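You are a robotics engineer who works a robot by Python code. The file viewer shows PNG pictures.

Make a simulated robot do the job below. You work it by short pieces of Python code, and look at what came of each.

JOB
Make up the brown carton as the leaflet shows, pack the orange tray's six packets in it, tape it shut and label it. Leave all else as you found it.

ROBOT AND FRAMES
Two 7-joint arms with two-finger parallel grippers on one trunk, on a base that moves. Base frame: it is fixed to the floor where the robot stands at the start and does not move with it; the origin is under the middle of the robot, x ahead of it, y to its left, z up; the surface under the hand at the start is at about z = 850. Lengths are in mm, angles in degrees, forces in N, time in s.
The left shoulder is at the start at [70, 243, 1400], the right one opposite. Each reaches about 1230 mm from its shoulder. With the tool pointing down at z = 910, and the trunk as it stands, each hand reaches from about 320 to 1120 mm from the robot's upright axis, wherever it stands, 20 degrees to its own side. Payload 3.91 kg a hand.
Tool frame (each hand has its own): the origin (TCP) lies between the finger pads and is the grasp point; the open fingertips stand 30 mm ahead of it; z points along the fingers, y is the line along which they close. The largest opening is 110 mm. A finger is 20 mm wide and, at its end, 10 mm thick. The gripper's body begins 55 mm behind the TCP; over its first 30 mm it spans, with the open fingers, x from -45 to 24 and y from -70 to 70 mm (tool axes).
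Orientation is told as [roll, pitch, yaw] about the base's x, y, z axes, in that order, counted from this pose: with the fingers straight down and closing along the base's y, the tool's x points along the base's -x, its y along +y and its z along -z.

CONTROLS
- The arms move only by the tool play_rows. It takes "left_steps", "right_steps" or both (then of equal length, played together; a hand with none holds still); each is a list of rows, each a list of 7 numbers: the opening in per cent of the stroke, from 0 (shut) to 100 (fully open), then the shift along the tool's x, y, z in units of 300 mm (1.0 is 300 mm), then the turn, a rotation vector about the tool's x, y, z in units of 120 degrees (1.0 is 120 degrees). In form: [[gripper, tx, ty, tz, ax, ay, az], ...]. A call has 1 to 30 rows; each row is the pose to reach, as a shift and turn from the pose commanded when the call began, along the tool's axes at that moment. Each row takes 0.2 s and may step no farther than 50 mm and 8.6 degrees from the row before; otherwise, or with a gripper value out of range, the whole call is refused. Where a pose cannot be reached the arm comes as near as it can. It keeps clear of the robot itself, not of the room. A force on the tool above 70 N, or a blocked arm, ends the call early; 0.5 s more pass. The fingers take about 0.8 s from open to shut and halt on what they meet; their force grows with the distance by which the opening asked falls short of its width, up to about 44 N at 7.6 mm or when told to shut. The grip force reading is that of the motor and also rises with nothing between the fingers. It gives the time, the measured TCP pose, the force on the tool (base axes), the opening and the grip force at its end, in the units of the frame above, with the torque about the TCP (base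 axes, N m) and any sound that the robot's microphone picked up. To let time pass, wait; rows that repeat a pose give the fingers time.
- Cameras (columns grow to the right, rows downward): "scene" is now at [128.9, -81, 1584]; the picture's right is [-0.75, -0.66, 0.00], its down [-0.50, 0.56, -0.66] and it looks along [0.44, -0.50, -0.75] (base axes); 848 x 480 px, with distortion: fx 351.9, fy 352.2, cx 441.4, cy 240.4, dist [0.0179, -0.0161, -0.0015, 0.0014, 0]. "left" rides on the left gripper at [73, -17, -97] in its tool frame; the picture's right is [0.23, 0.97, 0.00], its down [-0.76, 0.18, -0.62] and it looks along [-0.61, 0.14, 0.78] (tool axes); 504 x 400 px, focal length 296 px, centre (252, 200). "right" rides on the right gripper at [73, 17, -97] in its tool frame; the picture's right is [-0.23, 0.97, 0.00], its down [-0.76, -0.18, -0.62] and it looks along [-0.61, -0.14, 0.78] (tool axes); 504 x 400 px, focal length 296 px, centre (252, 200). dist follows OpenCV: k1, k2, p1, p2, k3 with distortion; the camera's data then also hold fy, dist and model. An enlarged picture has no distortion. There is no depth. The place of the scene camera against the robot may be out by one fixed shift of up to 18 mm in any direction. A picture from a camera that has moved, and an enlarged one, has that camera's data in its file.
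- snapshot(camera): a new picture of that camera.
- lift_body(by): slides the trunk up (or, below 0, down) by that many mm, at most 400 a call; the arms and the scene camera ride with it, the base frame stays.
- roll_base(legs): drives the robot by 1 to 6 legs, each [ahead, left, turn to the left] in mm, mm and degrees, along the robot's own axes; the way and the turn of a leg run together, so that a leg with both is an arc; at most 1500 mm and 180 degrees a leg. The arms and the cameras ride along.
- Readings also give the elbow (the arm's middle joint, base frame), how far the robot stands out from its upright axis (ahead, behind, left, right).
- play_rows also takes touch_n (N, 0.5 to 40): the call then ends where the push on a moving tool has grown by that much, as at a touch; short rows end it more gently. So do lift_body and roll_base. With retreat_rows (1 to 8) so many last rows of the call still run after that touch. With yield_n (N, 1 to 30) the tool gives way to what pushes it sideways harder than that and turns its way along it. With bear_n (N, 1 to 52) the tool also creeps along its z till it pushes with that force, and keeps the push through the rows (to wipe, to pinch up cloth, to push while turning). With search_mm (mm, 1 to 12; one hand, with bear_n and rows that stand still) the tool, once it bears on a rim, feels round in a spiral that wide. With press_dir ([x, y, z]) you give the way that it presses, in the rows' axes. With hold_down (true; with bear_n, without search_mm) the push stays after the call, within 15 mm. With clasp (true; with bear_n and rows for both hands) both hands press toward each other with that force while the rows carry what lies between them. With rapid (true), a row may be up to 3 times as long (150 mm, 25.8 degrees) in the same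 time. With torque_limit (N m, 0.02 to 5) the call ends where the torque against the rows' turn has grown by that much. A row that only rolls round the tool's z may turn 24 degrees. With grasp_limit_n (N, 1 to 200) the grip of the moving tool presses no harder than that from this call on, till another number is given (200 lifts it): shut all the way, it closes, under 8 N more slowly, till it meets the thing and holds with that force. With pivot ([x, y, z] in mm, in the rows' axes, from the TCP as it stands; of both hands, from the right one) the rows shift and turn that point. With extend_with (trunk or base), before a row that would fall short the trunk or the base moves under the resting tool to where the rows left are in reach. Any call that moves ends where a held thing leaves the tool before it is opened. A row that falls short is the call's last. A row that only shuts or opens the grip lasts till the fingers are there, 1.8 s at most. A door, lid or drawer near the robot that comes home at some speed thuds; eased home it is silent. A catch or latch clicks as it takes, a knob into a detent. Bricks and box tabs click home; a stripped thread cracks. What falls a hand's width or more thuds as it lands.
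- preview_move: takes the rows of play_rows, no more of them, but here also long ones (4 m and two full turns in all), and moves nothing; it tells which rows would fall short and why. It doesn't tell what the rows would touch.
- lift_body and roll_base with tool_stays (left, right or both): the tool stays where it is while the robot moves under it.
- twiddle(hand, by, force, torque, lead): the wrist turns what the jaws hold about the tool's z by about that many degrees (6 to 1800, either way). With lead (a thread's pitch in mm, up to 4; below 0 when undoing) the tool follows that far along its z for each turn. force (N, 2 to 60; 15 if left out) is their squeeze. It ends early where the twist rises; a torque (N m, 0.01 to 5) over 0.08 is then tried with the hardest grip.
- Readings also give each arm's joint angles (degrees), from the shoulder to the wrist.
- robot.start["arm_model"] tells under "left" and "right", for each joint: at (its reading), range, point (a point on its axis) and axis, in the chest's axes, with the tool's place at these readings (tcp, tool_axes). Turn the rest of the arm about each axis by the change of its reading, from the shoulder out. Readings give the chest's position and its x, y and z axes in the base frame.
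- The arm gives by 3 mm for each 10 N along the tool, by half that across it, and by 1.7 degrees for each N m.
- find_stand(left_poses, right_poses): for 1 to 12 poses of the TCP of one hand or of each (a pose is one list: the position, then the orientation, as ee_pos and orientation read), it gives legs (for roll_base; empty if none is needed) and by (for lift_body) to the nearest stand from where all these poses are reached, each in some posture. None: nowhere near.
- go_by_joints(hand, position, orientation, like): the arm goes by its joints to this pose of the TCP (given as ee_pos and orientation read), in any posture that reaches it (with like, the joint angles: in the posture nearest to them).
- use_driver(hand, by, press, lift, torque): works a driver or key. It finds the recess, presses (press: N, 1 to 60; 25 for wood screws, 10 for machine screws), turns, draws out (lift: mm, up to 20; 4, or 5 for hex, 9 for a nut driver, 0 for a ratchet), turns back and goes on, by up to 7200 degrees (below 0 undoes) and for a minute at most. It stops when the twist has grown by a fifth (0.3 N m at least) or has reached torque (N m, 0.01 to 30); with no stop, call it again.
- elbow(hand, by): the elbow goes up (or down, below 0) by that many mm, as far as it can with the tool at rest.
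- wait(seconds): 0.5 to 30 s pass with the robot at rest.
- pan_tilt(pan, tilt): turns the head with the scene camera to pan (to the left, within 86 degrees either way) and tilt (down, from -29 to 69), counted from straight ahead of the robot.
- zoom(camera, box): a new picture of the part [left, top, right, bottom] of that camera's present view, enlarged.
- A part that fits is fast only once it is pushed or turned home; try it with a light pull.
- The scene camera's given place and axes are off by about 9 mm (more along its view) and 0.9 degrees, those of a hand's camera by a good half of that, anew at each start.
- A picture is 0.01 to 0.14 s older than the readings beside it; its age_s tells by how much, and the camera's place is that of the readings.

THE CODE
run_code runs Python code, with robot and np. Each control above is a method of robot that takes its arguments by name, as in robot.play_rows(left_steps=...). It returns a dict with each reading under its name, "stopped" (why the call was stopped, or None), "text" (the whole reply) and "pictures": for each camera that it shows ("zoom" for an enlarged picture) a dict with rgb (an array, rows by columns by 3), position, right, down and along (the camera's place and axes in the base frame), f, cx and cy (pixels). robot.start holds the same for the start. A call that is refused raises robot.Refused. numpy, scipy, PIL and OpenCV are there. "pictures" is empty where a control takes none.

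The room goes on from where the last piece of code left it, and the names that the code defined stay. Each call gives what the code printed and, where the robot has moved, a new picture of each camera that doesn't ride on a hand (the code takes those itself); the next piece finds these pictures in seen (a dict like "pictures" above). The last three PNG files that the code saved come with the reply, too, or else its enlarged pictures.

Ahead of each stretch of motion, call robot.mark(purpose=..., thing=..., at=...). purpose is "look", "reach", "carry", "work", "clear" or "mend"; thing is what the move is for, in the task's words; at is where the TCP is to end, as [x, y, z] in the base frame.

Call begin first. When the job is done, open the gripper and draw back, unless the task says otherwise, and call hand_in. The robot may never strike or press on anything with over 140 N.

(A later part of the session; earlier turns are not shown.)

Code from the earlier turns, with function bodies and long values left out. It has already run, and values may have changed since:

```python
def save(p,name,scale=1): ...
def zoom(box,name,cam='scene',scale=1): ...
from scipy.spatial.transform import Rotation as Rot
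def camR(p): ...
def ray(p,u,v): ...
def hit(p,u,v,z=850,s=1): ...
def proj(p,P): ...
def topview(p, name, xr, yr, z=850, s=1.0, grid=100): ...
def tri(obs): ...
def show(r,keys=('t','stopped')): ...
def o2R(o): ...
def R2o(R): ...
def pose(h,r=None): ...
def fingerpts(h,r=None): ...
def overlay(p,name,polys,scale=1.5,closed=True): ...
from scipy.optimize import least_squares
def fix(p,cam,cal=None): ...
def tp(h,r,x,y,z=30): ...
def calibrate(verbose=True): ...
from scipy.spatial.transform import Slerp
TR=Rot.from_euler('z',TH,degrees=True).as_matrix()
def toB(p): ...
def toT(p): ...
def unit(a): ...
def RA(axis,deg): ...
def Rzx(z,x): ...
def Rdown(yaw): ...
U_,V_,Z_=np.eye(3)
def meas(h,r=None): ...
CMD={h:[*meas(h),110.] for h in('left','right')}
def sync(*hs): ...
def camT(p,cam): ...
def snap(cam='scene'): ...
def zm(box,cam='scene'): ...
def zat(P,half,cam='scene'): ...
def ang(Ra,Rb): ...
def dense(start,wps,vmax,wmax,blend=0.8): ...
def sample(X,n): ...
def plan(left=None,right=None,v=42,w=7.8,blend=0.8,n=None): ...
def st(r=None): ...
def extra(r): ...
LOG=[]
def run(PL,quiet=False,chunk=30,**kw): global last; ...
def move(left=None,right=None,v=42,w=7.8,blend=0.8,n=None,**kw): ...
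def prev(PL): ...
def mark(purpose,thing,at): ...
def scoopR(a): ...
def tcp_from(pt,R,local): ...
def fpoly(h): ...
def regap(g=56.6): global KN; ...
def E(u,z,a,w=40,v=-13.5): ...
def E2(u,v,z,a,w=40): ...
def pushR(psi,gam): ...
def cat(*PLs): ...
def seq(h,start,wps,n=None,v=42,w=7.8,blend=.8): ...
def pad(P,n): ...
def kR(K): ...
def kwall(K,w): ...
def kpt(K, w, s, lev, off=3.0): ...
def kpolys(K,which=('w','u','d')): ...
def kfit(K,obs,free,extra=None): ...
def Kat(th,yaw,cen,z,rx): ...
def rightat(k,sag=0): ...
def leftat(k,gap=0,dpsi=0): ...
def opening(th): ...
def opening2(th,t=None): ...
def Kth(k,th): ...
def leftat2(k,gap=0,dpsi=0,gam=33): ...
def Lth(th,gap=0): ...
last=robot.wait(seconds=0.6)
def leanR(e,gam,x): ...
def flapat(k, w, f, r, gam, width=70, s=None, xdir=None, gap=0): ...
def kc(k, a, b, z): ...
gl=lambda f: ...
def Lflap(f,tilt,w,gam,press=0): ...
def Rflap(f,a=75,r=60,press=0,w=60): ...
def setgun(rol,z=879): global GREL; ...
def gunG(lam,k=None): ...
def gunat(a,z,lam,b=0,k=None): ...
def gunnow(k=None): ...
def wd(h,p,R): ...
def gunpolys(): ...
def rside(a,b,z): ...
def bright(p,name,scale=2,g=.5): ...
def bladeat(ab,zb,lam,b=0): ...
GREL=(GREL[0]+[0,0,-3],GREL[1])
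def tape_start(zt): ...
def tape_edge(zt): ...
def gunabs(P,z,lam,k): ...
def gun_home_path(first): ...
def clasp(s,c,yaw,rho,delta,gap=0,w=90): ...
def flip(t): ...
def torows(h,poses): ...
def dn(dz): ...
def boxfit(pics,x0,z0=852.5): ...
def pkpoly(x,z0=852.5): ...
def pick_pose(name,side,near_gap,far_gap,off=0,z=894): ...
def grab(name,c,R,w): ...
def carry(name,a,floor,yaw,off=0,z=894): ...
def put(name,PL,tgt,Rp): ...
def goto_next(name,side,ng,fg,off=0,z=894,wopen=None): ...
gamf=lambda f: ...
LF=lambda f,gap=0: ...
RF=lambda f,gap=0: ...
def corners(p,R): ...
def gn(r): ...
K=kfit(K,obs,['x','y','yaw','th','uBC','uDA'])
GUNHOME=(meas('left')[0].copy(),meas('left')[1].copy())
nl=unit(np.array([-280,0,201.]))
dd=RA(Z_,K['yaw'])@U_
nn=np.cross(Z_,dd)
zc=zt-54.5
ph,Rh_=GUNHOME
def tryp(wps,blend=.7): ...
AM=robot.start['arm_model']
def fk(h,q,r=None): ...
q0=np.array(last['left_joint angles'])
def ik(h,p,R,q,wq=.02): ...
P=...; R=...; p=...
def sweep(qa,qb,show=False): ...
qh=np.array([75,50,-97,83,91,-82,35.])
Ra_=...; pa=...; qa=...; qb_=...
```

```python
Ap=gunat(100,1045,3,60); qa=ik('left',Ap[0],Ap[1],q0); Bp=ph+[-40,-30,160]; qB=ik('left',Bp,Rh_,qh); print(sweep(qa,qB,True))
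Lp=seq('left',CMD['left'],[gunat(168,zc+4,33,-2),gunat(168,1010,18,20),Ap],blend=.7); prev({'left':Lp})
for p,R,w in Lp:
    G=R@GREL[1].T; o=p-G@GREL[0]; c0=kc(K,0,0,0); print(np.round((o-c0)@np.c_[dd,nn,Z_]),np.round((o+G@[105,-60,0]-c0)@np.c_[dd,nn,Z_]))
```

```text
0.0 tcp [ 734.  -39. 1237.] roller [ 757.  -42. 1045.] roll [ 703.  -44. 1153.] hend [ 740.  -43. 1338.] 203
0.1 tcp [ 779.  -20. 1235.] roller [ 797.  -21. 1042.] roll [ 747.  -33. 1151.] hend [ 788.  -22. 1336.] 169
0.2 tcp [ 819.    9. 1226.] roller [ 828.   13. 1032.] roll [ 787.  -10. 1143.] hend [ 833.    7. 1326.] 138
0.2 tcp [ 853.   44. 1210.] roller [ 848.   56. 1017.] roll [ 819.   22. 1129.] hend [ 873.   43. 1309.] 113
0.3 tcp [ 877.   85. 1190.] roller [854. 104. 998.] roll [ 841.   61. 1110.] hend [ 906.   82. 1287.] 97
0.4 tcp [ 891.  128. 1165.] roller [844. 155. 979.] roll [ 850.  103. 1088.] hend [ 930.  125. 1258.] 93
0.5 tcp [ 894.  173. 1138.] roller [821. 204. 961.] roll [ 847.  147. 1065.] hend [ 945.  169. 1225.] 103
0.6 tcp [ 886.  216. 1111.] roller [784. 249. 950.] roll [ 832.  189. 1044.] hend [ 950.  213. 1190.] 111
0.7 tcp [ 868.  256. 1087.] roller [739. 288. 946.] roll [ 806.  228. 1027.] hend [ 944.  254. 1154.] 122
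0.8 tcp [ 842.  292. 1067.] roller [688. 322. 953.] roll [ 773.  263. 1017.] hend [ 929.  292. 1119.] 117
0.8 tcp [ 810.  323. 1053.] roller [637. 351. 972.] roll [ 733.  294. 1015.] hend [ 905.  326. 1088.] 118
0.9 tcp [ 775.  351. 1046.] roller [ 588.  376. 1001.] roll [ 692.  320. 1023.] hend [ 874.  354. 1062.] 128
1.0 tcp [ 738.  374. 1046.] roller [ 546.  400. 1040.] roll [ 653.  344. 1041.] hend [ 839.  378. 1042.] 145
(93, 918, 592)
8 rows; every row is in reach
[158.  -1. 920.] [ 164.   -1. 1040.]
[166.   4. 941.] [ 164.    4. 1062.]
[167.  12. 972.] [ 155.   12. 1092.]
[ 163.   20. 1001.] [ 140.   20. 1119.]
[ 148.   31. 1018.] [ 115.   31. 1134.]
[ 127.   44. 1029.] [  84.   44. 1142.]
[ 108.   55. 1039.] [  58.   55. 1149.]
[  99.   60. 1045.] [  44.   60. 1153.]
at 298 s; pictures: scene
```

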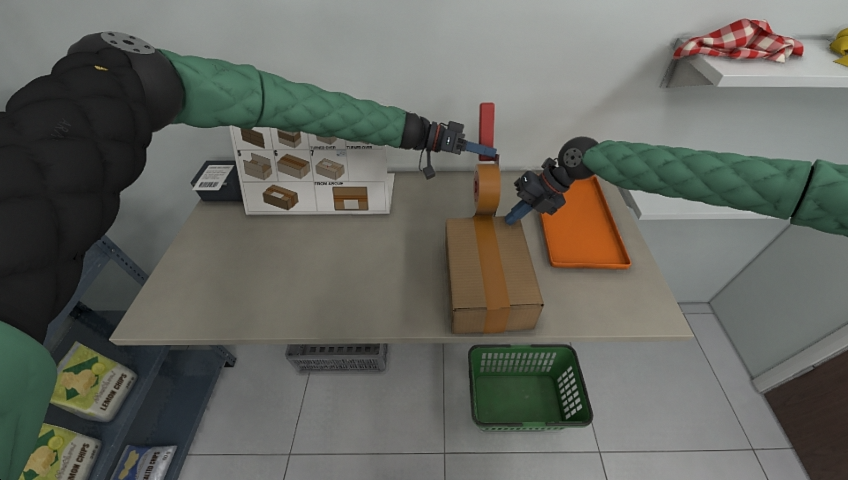

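```python
mark('carry','tape gun',GUNHOME[0])
run({'left':Lp}); print(gunnow())
qz=zm([110,0,310,159],'right'); qb=bright(qz,'r.png')
overlay(qb,'r2.png',[np.array([kc(K,132,-24,z),kc(K,132,24,z)]) for z in(950,930,910,890)],2)
q1=zm([420,190,570,345]); save(q1,'z1.png',1.5)
```

```text
>> left joints allow a turn about the tool's z of: [310.0, -130.0]
t 300.5 stopped: None
  L [ 734.8  -33.5 1233.3] z [0.02, -0.96, -0.27] x [-0.07, 0.27, -0.96] F [-0.8 -0.2 -4.9] M [0.06, -0.08, 0.01] w 21.7 gf 40.6 q [ 101   40 -116  109   13   21   75] err 6.5 0.8
  R [ 770.6 -176.7  982.3] z [-0.02, 0.57, -0.82] x [1.0, 0.04, -0.0] F [-4.6 -2.6 13.4] M [0.05, 0.11, 0.07] w 0.1 gf 34.6 q [  71   50  -92   98  105  -52 -146] err 4.7 0.2
{'a': np.float64(96.8), 'b': np.float64(65.9), 'z': np.float64(1040.7), 'lam': np.float64(3.8), 'roll': np.float64(0.3), 'yawerr': np.float64(0.0)}
at 301 s; pictures: scene, r.png, r2.png, z1.png
```

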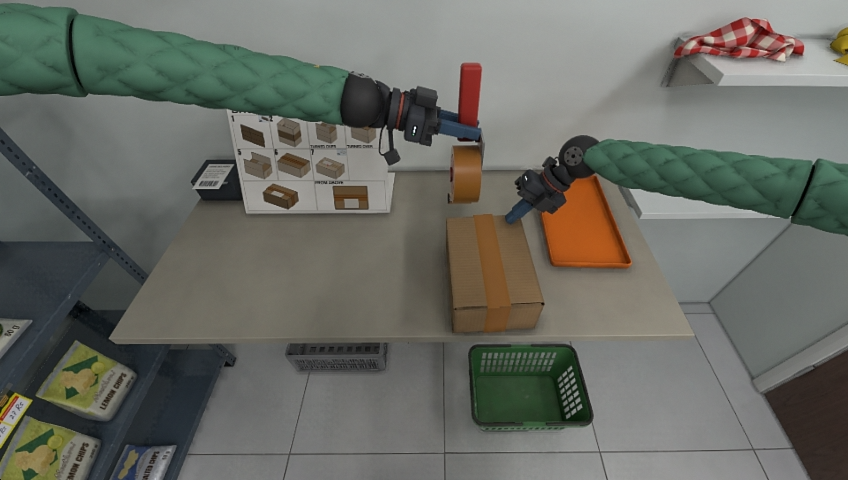

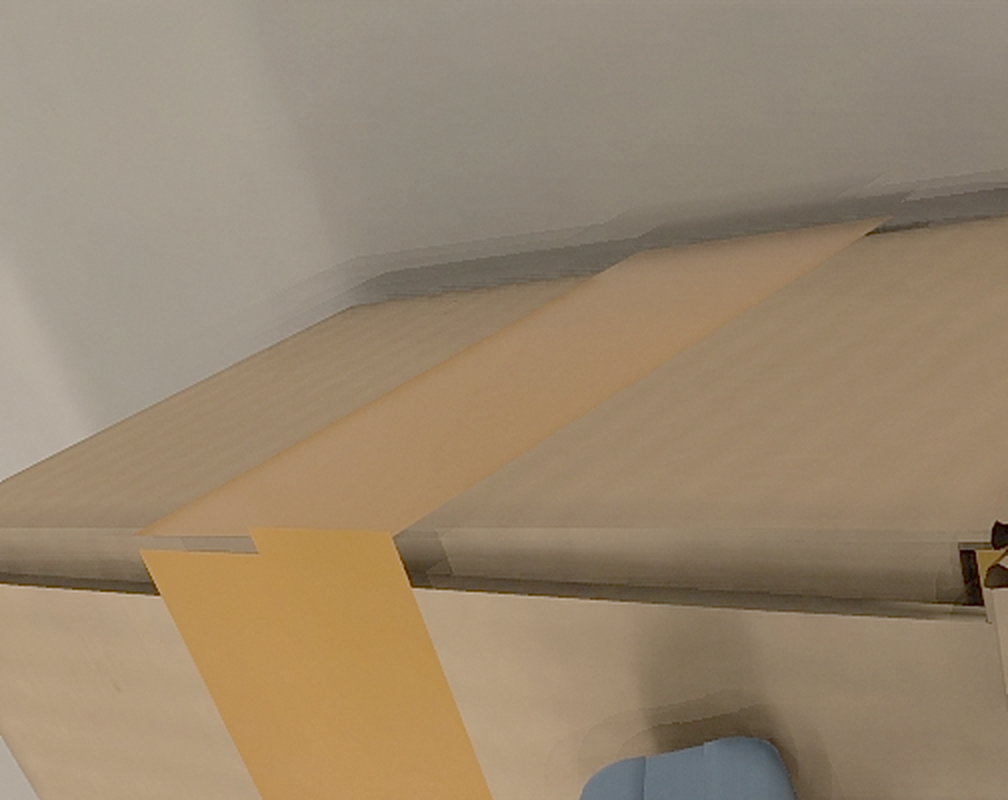

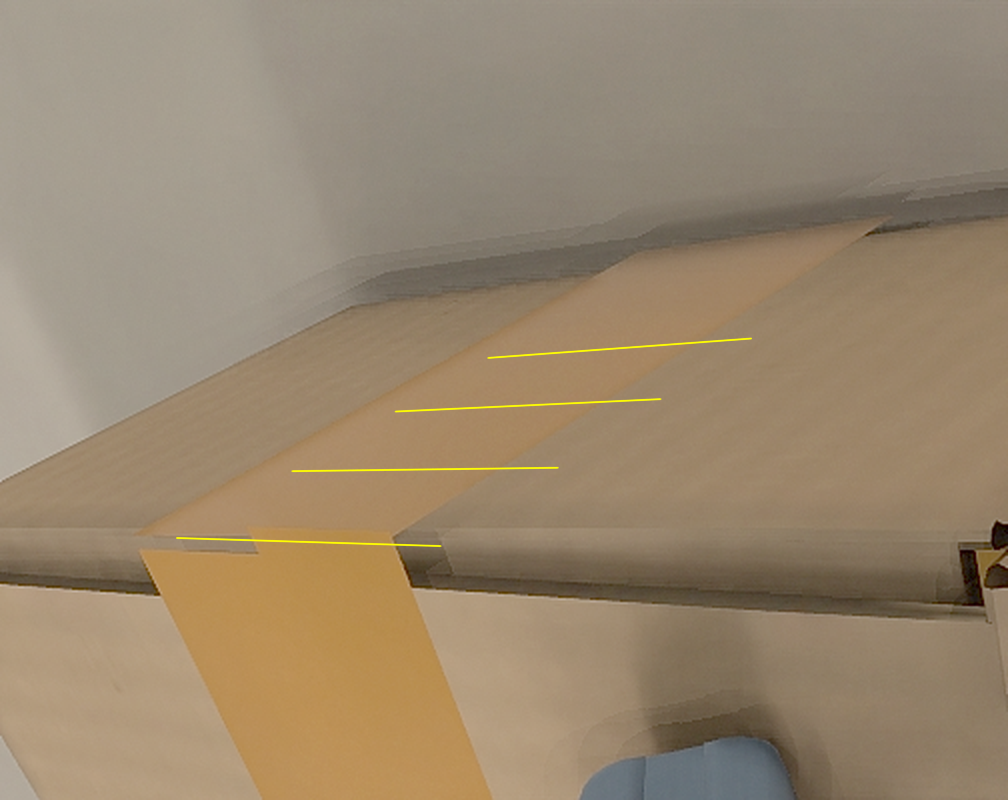

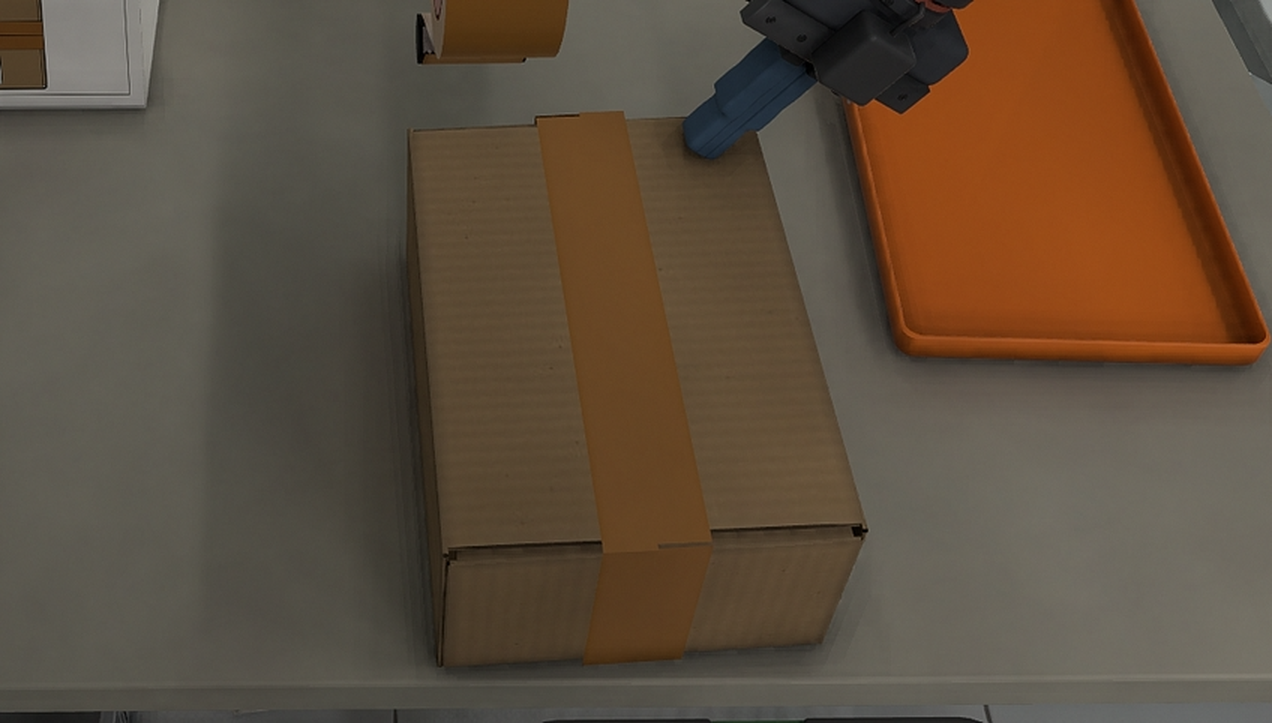

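```python
qa=np.array(last['left_joint angles']); print(sweep(qa,qB))
r=robot.go_by_joints(hand='left',position=toB(Bp).tolist(),orientation=R2o(TR@Rh_).tolist(),like=qB.tolist()); last=r; LOG.append(r); extra(r); sync('left'); st()
print(meas('left')[0]-Bp)
ql=snap('left'); save(ql,'l.png',2)
qg=zm([200,120,400,330]); overlay(qg,'z2.png',gunpolys())
```

```text
(102, 919, 586)
t 305.5 stopped: None
  L [ 738.6  375.8 1045.7] z [-0.26, -0.01, -0.96] x [-0.96, -0.04, 0.26] F [ 0.4  0.3 -3.1] M [0.11, -0.31, 0.02] w 21.7 gf 41.2 q [ 82  56 -98  98  94 -87  43] err 0.0 0.0
  R [ 770.2 -176.1  983.6] z [-0.02, 0.57, -0.82] x [1.0, 0.04, -0.0] F [-2.4 -4.  12.9] M [0.0, 0.08, 0.01] w 0.1 gf 34.4 q [  71   50  -92   98  104  -52 -146] err 5.7 0.2
[ 1.   1.4 -0.6]
at 306 s; pictures: scene, l.png, z2.png
```

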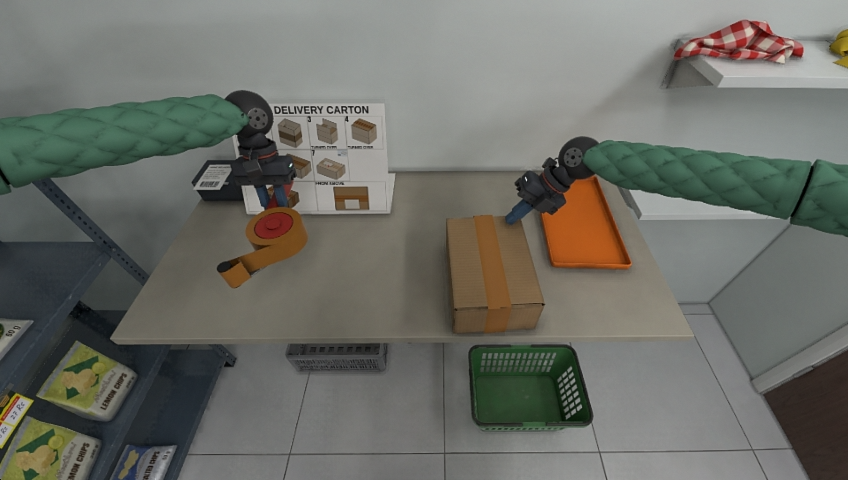

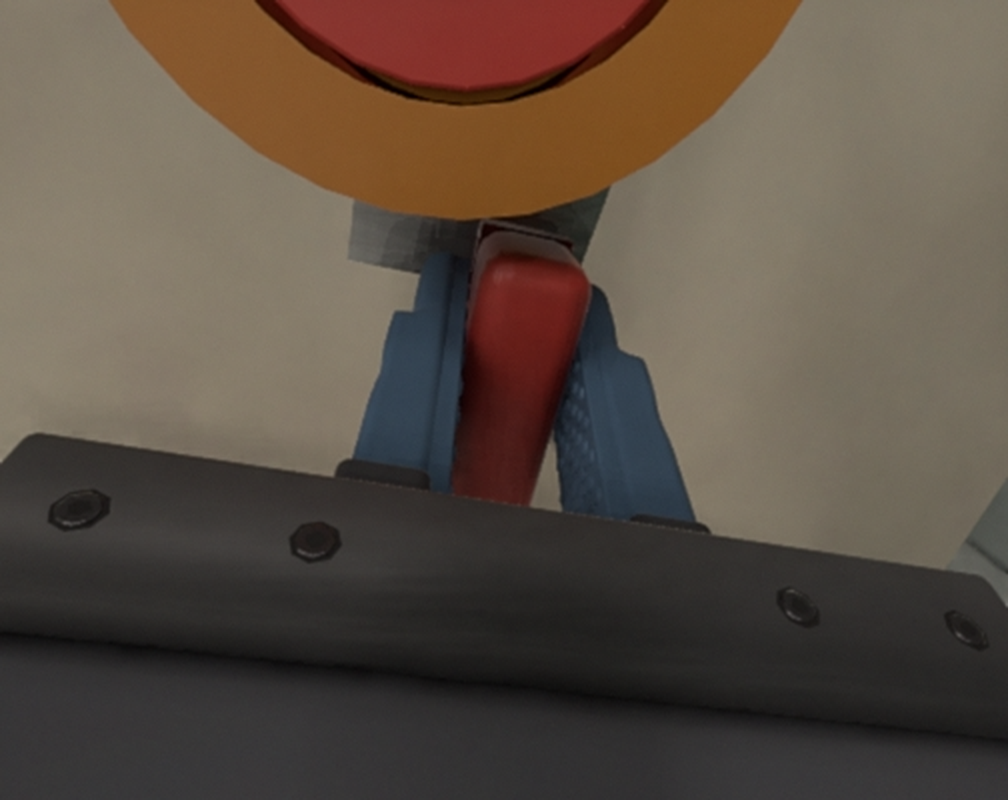

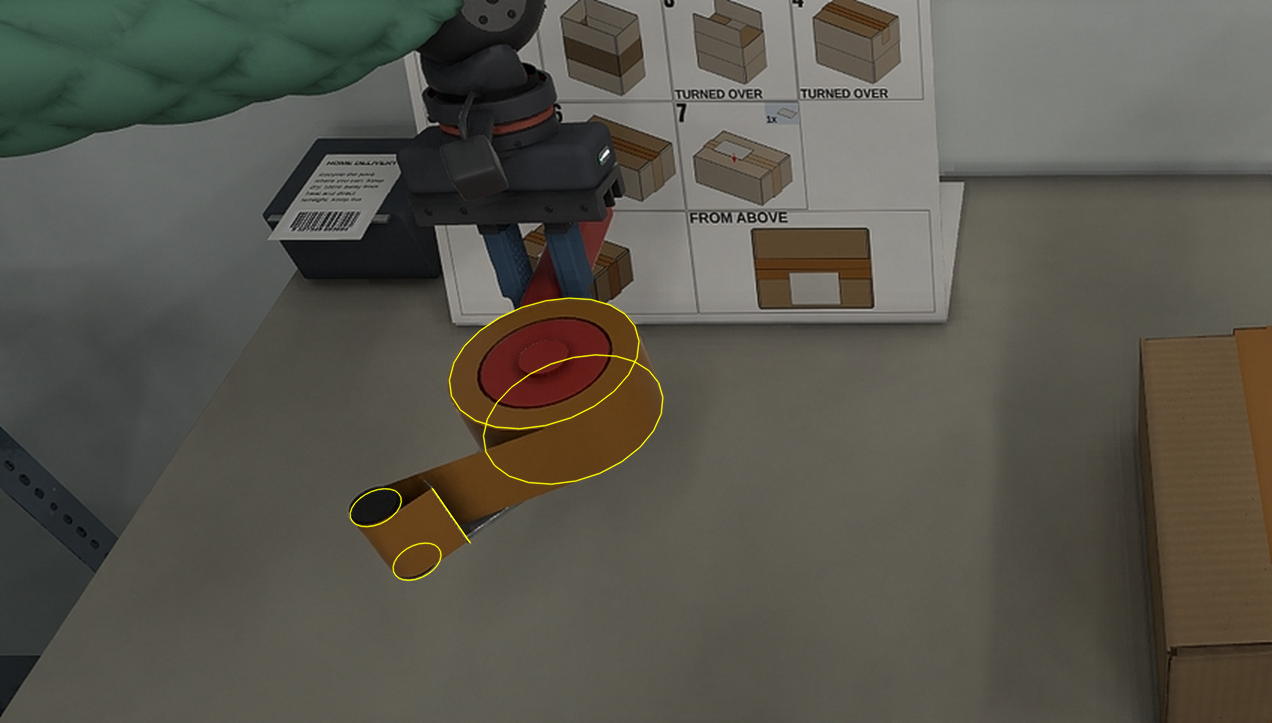

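```python
zl=zm([315,178,395,220]); save(zl,'z1.png',1.5)
zd=zm([180,150,260,210]); bright(zd,'z2.png',1.5,.6)
sc=snap('scene'); zr=zm([0,100,330,480]); bright(zr,'z3.png',1.5,.6)
print(last['trunk travel left (down, up)'],last['robot x, y, heading'],toT(np.array(last['chest position'])))
```

```text
[-851.0, 89.0] [-81.3, -557.4, -6.1] [  12.6    1.4 1404.6]
at 306 s; pictures: z1.png, z2.png, z3.png
```

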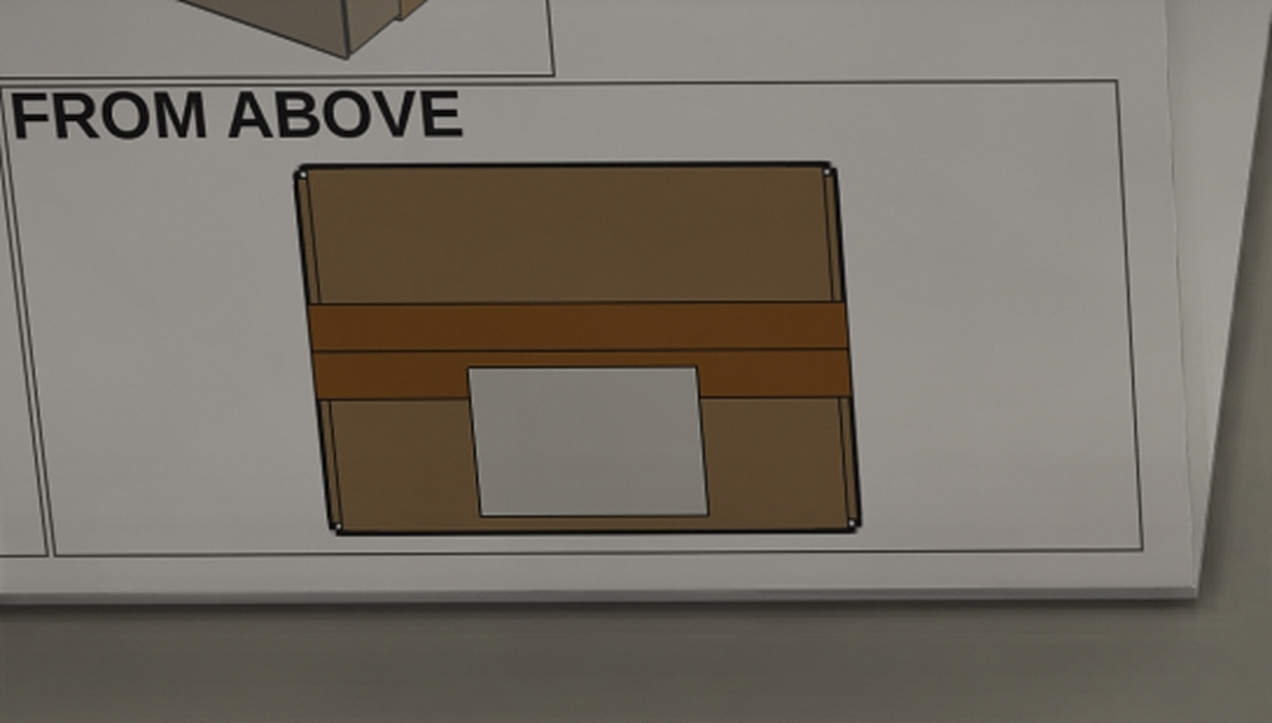

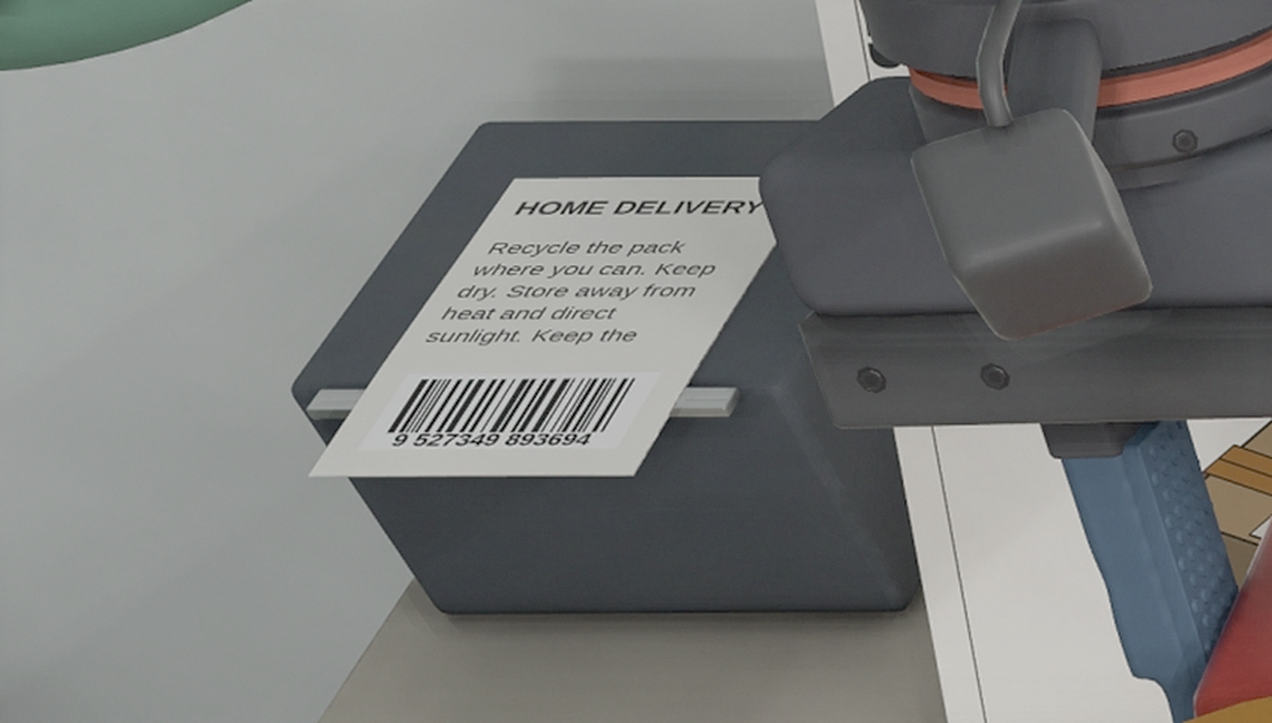

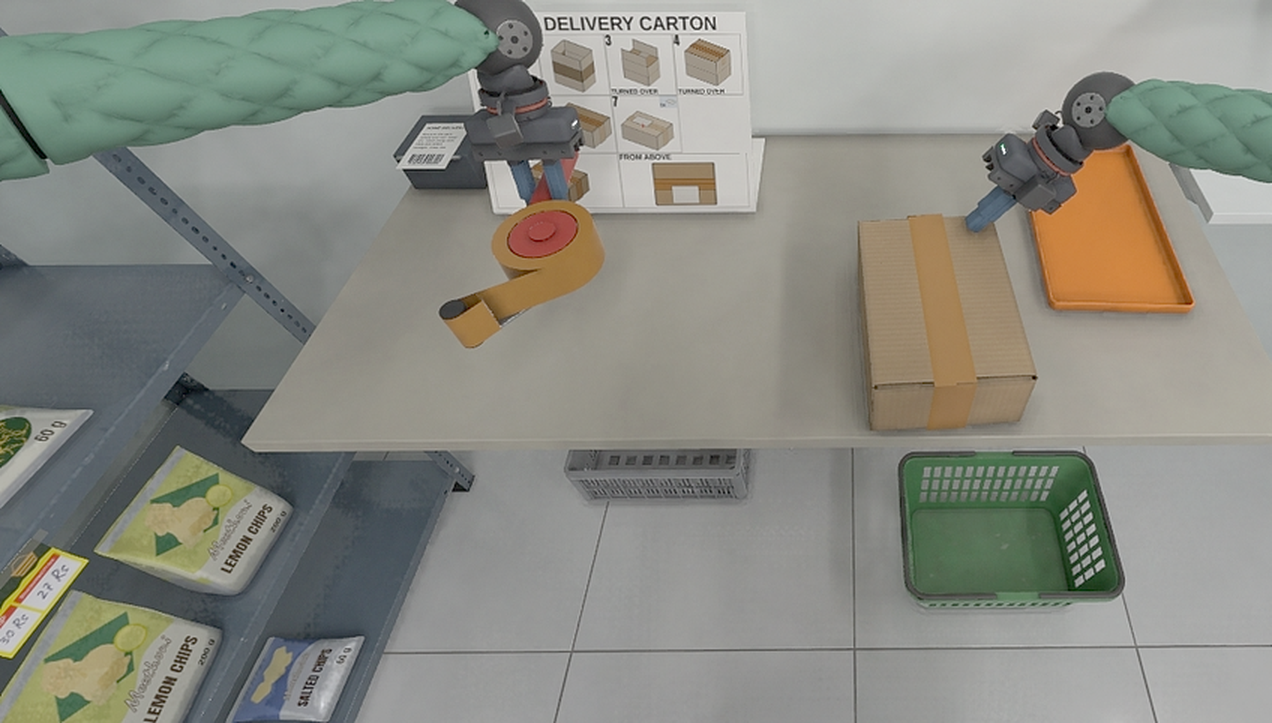

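```python
ft=hit(zr,468,490,0,1.5); print('upright foot',ft,hit(zr,456,491,0,1.5))
def hitv(p,u,v,vv,s):
    a=hit(p,u,v,0,s); o=p['position']; d=a-o; return o+d*(vv-o[1])/d[1]
def hitu(p,u,v,uu,s):
    a=hit(p,u,v,0,s); o=p['position']; d=a-o; return o+d*(uu-o[0])/d[0]
for uv in((127,148),(240,290),(313,328),(100,452),(0,560),(195,370)): print(uv,'on v',hitv(zr,*uv,ft[1],1.5),'on u',hitu(zr,*uv,ft[0],1.5))
print('table left',hit(zr,243,441,850,1.5),hit(zd,412,582,850,1.5))
f0=hit(zd,443,613,850,1.5); print('disp foot',f0,hit(zd,905,610,850,1.5))
print('disp top front',hitu(zd,292,392,f0[0],1.5),hitu(zd,775,392,f0[0],1.5))
for z in(922,925,928): print(z,'label',[hit(zd,*uv,z,1.5)[:2] for uv in((309,476),(635,475),(514,178))],'bar',[hit(zd,*uv,z-1,1.5)[:2] for uv in((307,407),(728,405),(320,390))])
```

```text
upright foot [794.1 955.4   0. ] [791.6 984.3   0. ]
(127, 148) on v [ 832.5  955.4 1042.6] on u [ 794.1  901.4 1073.1]
(240, 290) on v [790.9 955.4 796.8] on u [794.1 960.1 792.9]
(313, 328) on v [826.3 955.4 645.8] on u [794.1 909.7 690.8]
(100, 452) on v [519.  955.4 807.4] on u [ 794.1 1679.4  219.3]
(0, 560) on v [386.3 955.4 818.6] on u [ 794.1 2654.5 -541.6]
(195, 370) on v [660.4 955.4 773.9] on u [ 794.1 1208.2  559.7]
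table left [512.8 740.5 850. ] [975.2 743.8 850. ]
disp foot [963.5 730.7 850. ] [964.2 613.9 850. ]
disp top front [963.5 731.  921.4] [963.5 614.8 921.1]
922 label [array([931.8, 711.9]), array([932. , 635.1]), array([1047.4,  713.5])] bar [array([958.4, 725.2]), array([958.8, 624.3]), array([964.7, 725. ])]
925 label [array([928.3, 708.7]), array([928.4, 632.2]), array([1043.3,  710.3])] bar [array([954.7, 721.9]), array([955.1, 621.5]), array([961. , 721.7])]
928 label [array([924.8, 705.4]), array([924.9, 629.4]), array([1039.2,  707. ])] bar [array([951. , 718.6]), array([951.5, 618.7]), array([957.4, 718.5])]
at 306 s; pictures: none, as the robot has not moved
```

```python
Rpin=leanR(-nn,12,dd)
def rtip(a,b,z,R=None,w=0): R=Rpin if R is None else R; return (tcp_from(kc(K,a,b,z),R,[0,0,30]),R,w)
p_=CMD['right'][0]
PL=plan(left=[(ph+[-4,-3,60],Rh_),(ph+[0,0,12],Rh_)],right=[(p_+[-2,0,30],),rtip(62,20,1030)],v=32,blend=.6); prev(PL)
mark('carry','tape gun',ph)
run(PL,quiet=True); sync(); print(meas('left')[0]-ph)
move(left=[(ph+[0,0,-3],Rh_)],v=4,blend=0,touch_n=4); print(meas('left')[0]-ph)
qr=snap('right'); save(qr,'r.png',2)
q1=zm([420,190,570,345]); save(q1,'z1.png',1.5)
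```

```text
7 rows; every row is in reach
  >> left joints allow a turn about the tool's z of: [200.0, -130.0] | right joints allow a turn about the tool's z of: [290.0, -50.0]
[ 1.1 -1.5 12.1]
  >> left joints allow a turn about the tool's z of: [200.0, -140.0] | stopped in row 4 (left hand): the force on the tool changed by as much as was asked; the commanded pose now lies on the row's line, as far along as the tool got
t 309.6 stopped: stopped in row 4 (left hand): the force on the tool changed by as much as was asked; the commanded pose now lies on the row's line, as far along as the tool got
  L [777.4 404.1 886.7] z [-0.26, -0.01, -0.97] x [-0.97, -0.03, 0.26] F [ 0.3 -0.5 -3.9] M [0.06, -0.29, -0.01] w 21.7 gf 41.0 q [  73   50 -100   83   90  -78   34] err 0.0 0.0
  R [ 722.1  -89.4 1058.1] z [-0.01, 0.21, -0.98] x [1.0, 0.04, -0.0] F [-0.3  0.7 -0.1] M [0.01, -0.02, -0.01] w 0.1 gf 34.0 q [  85   42 -100  109   86  -67 -115] err 0.5 0.1
[-0.2 -0.3  0.4]
at 310 s; pictures: scene, r.png, z1.png
```

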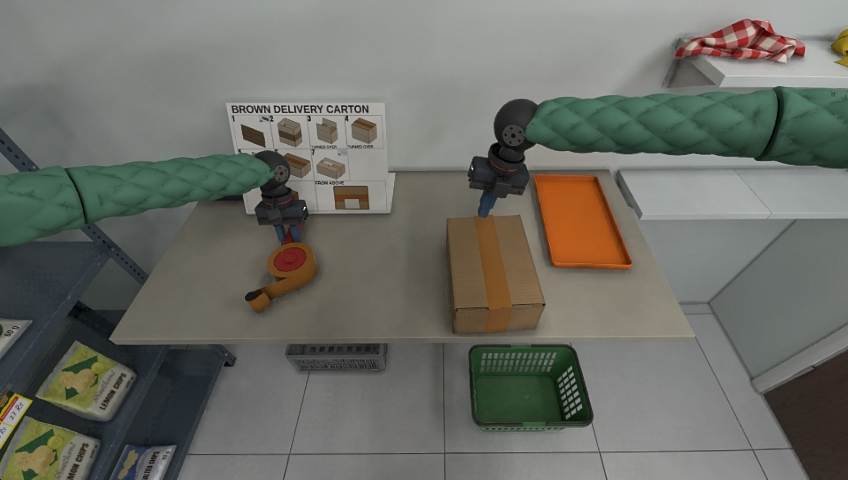

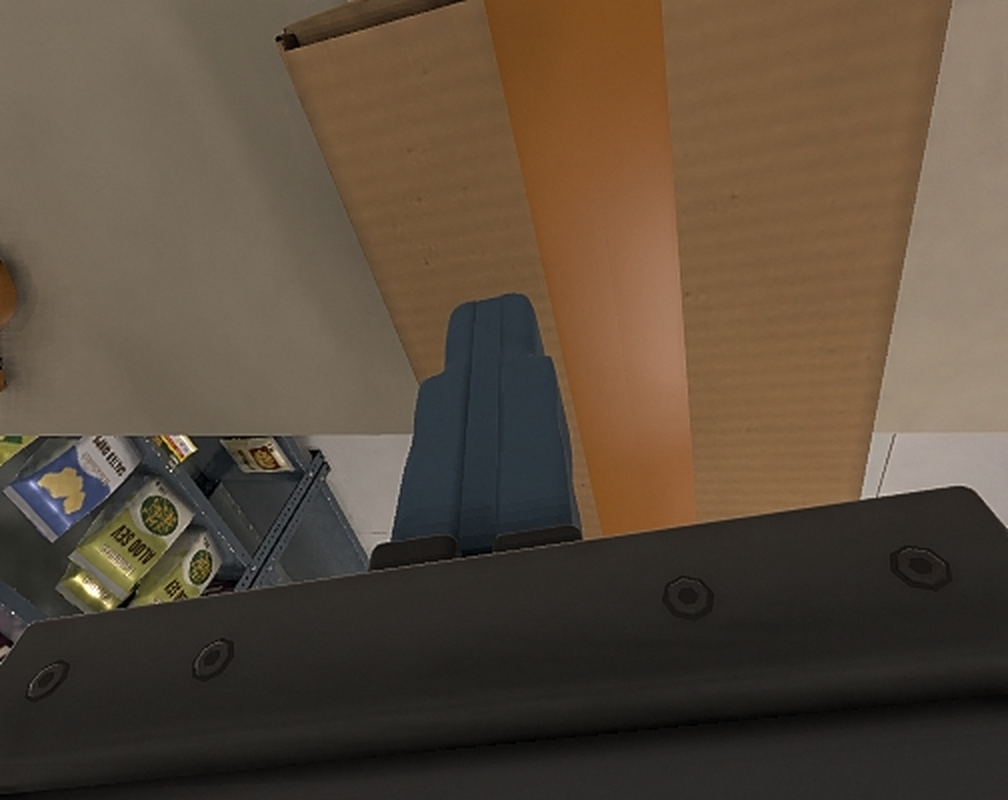

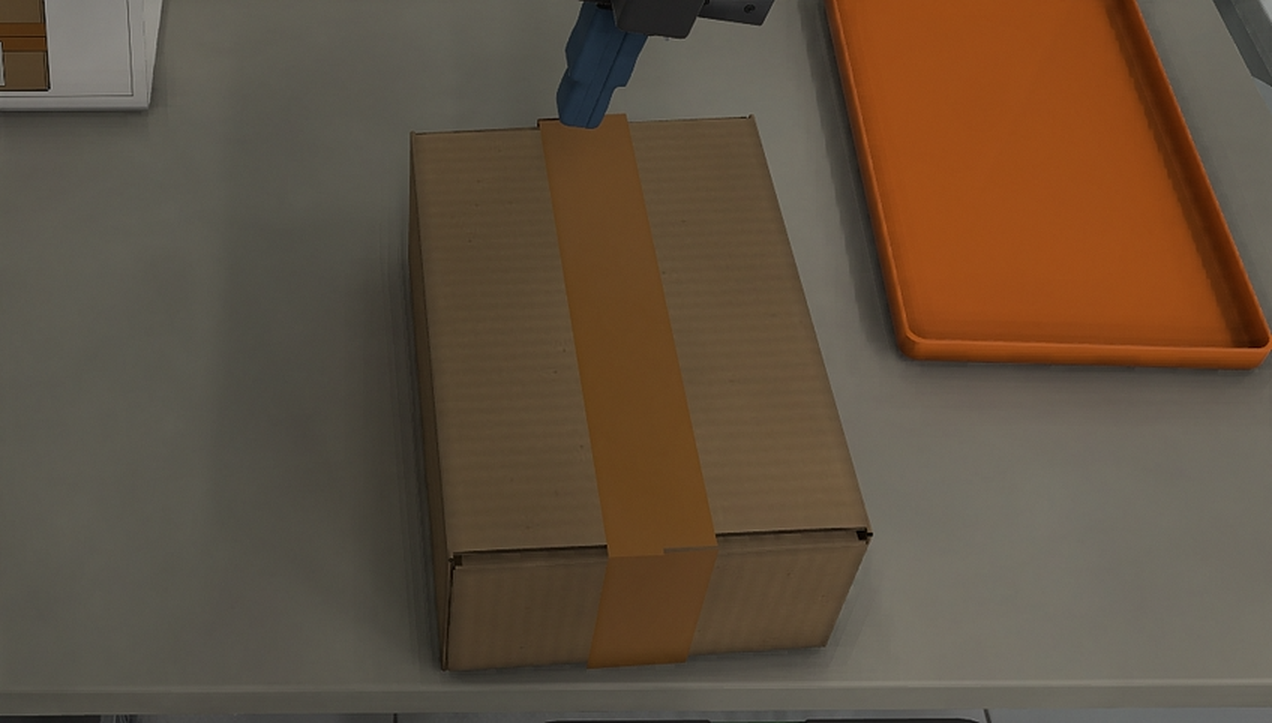

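```python
def Rlab(diag,pitch=0,yaw=0):
    z=RA(Z_,-diag+yaw)@U_; x=np.cross(-Z_,z); R=np.c_[x,-Z_,z]; return RA(np.cross(Z_,z),pitch)@R
RL_=Rlab(40,2); print(RL_,np.linalg.det(RL_),ang(Rh_,RL_))
tipL=np.array([946.,697.5,923]); pLab=tipL-30*RL_[:,2]; pre=pLab-55*RL_[:,2]
p0=CMD['left'][0]; sl=Slerp([0,1],Rot.from_matrix([Rh_,RL_]))
wps=[(p0+[10,0,70],Rh_,50),(np.array([800,560,1010.]),sl(.45).as_matrix(),40),(pre+[-35,0,45],sl(.92).as_matrix(),30),(pre,RL_,30)]
Lp=[(p0,Rh_,50)]*2+seq('left',(p0,Rh_,50),wps,blend=.7)
print(len(Lp)); prev({'left':Lp+[(pLab,RL_,30)]})
for p,R,w in Lp[2:]:
    cs=np.array([p+R@[x,y,z] for x in(-45,24) for y in(-70,70) for z in(-55,-110)]); print(np.round(p),'body zmin',round(cs[:,2].min()),'wrist',np.round(p-190*R[:,2]),'cam',np.round(p+R@[73,-17,-97]))
print(robot.find_stand(left_poses=[[*toB(pLab),*R2o(TR@RL_)]]))
```

```text
[[-0.6 -0.   0.8]
 [-0.8  0.  -0.6]
 [ 0.  -1.  -0. ]] 1.0000000000000002 104.1472553960885
19
20 rows; every row is in reach
[780. 404. 904.] body zmin 946 wrist [ 829.  406. 1088.] cam [ 735.  386. 1017.]
[785. 407. 936.] body zmin 978 wrist [ 833.  410. 1120.] cam [ 739.  389. 1049.]
[788. 420. 960.] body zmin 999 wrist [ 829.  436. 1145.] cam [ 740.  407. 1071.]
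[791. 444. 970.] body zmin 1005 wrist [ 819.  479. 1155.] cam [ 736.  438. 1080.]
[793. 470. 979.] body zmin 1008 wrist [ 806.  524. 1161.] cam [ 731.  471. 1085.]
[795. 496. 988.] body zmin 1010 wrist [ 792.  567. 1164.] cam [ 726.  502. 1089.]
[797. 521. 997.] body zmin 1011 wrist [ 778.  609. 1164.] cam [ 721.  533. 1092.]
[ 799.  547. 1004.] body zmin 1010 wrist [ 764.  649. 1161.] cam [ 716.  563. 1093.]
[ 804.  575. 1006.] body zmin 1000 wrist [ 752.  689. 1149.] cam [ 714.  593. 1087.]
[ 811.  605. 1001.] body zmin 985 wrist [ 742.  728. 1128.] cam [ 715.  625. 1074.]
[818. 635. 995.] body zmin 968 wrist [ 733.  765. 1104.] cam [ 716.  656. 1060.]
[825. 665. 989.] body zmin 952 wrist [ 726.  799. 1079.] cam [ 718.  685. 1045.]
[832. 695. 983.] body zmin 936 wrist [ 719.  831. 1053.] cam [ 721.  713. 1029.]
[840. 725. 976.] body zmin 921 wrist [ 714.  859. 1025.] cam [ 724.  740. 1014.]
[852. 746. 962.] body zmin 901 wrist [716. 876. 991.] cam [734. 757. 991.]
[870. 752. 940.] body zmin 873 wrist [728. 877. 953.] cam [750. 760. 963.]
[881. 752. 926.] body zmin 858 wrist [735. 874. 933.] cam [760. 758. 946.]
{'stopped': None, 'text': 'legs: [[150.0, 150.0, 0.0]]\nby: -100.0', 'legs': [[150.0, 150.0, 0.0]], 'by': -100.0, 'pictures': {}}
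at 310 s; pictures: scene
```

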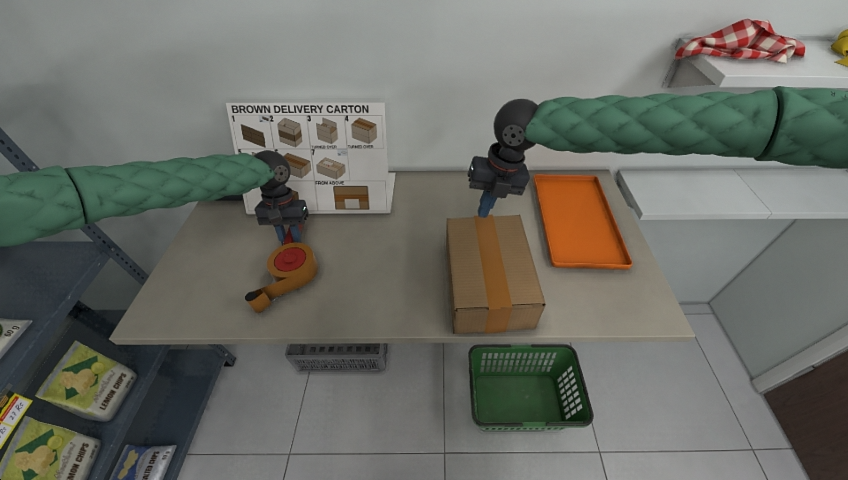

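```python
pre=pLab+[-48,0,2]
wps=[(p0+[10,0,70],Rh_,50),(np.array([800,550,1005.]),sl(.45).as_matrix(),40),(pre+[-30,-8,42],sl(.92).as_matrix(),30),(pre,RL_,30)]
Lp=[(p0,Rh_,50)]*2+seq('left',(p0,Rh_,50),wps,blend=.7)
r=prev({'left':Lp+[(pLab,RL_,30)]}); print(max((p-190*R[:,2])[1] for p,R,w in Lp))
if 'every row' in r['text']:
    mark('reach','label',pLab)
    run({'left':Lp}); print(meas('left')[0]-pre,last['chest position'],toT(np.array(last['left_elbow'])))
    ql=snap('left'); save(ql,'l.png',2)
    zd=zm([150,140,270,230]); bright(zd,'z2.png',1.5,.6)
```

```text
20 rows; every row is in reach
838.8681036057843
  >> left joints allow a turn about the tool's z of: [160.0, -190.0]
t 314.0 stopped: None
  L [874.  717.3 926.6] z [0.77, -0.64, -0.03] x [-0.64, -0.77, -0.0] F [-1.   0.6  0.4] M [0.04, -0.02, -0.01] w 30.8 gf 0.0 q [ 31  48 -24  43 152 -62 -18] err 1.3 0.3
  R [ 720.4  -90.5 1059.3] z [-0.01, 0.21, -0.98] x [1.0, 0.04, -0.0] F [ 0.2 -0.7  0. ] M [-0.03, -0.05, -0.02] w 0.1 gf 34.2 q [  85   42 -100  109   87  -67 -115] err 2.0 0.0
[-1.1  0.6  0.6] [-67.4, -554.3, 1403.2] [ 293.2  632.2 1100.7]
at 314 s; pictures: scene, l.png, z2.png
```

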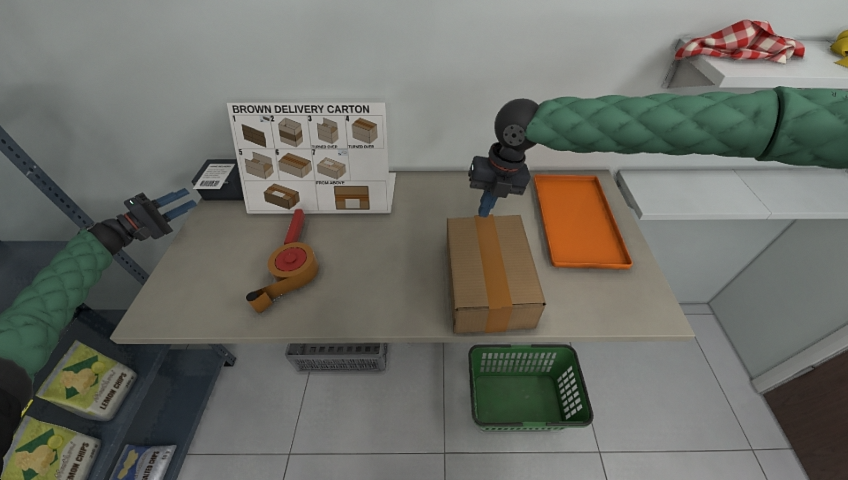

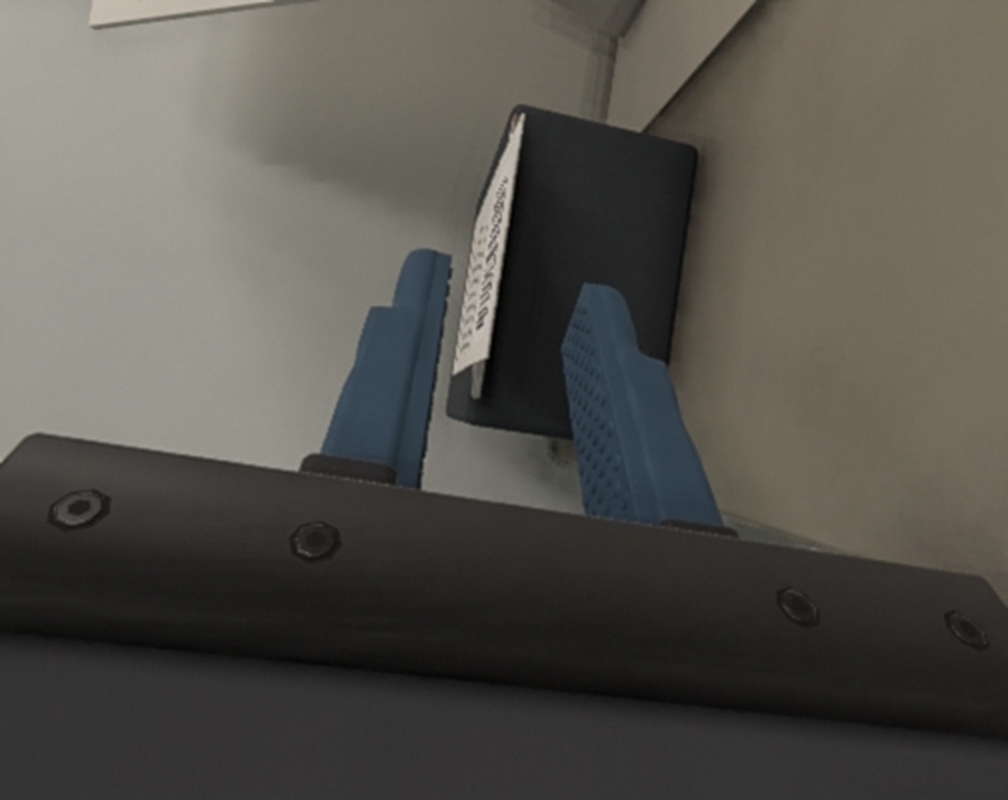

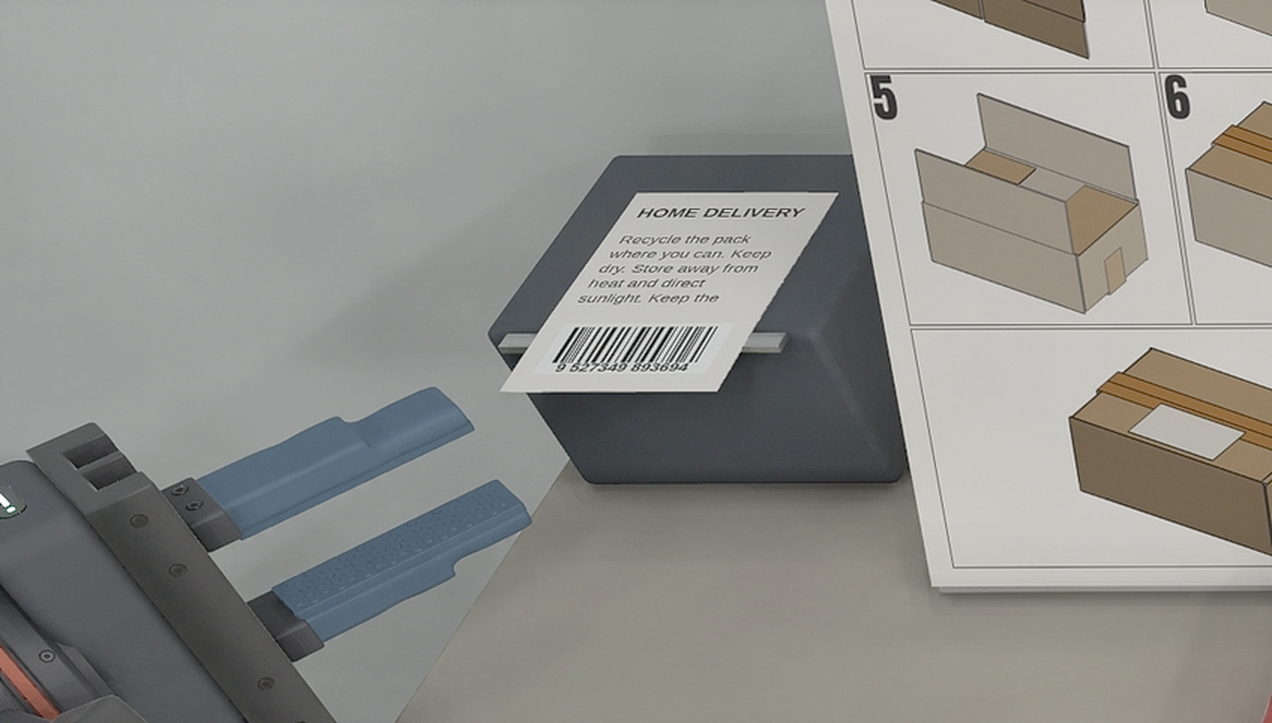

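```python
for n_,a_,b_ in [('NL',(489,359),(500,392)),('NR',(525,114),(718,391)),('FL',(453,375),(637,193)),('bar L',(479,397),(499,346))]: print(n_,tri([(ql,*a_,2),(zd,*b_,1.5)]))
p,R=meas('left'); w=last['left_grip_width']/2
print('lower tip corners',proj(zd,np.array([p+R@[x,w,30] for x in(10,-10)]))*1.5+.25,'seen (530,515),(498,481)')
print('upper tip corners',proj(zd,np.array([p+R@[x,-w,30] for x in(10,-10)]))*1.5+.25,'seen (473,428)')
zq=zm([190,40,330,220],'left'); bright(zq,'l.png',2,.6)
```

```text
NL (array([926.7, 707.9, 927. ]), [1.0, 1.0])
NR (array([927.7, 631.9, 927.2]), [1.4, 1.4])
FL (array([1039.3,  707.4,  928.6]), [0.7, 0.7])
bar L (array([951.9, 719.4, 926. ]), [0.1, 0.1])
lower tip corners [[523.2 495.8]
 [496.1 470.7]] seen (530,515),(498,481)
upper tip corners [[478.9 426.9]
 [451.5 401.8]] seen (473,428)
at 314 s; pictures: l.png
```

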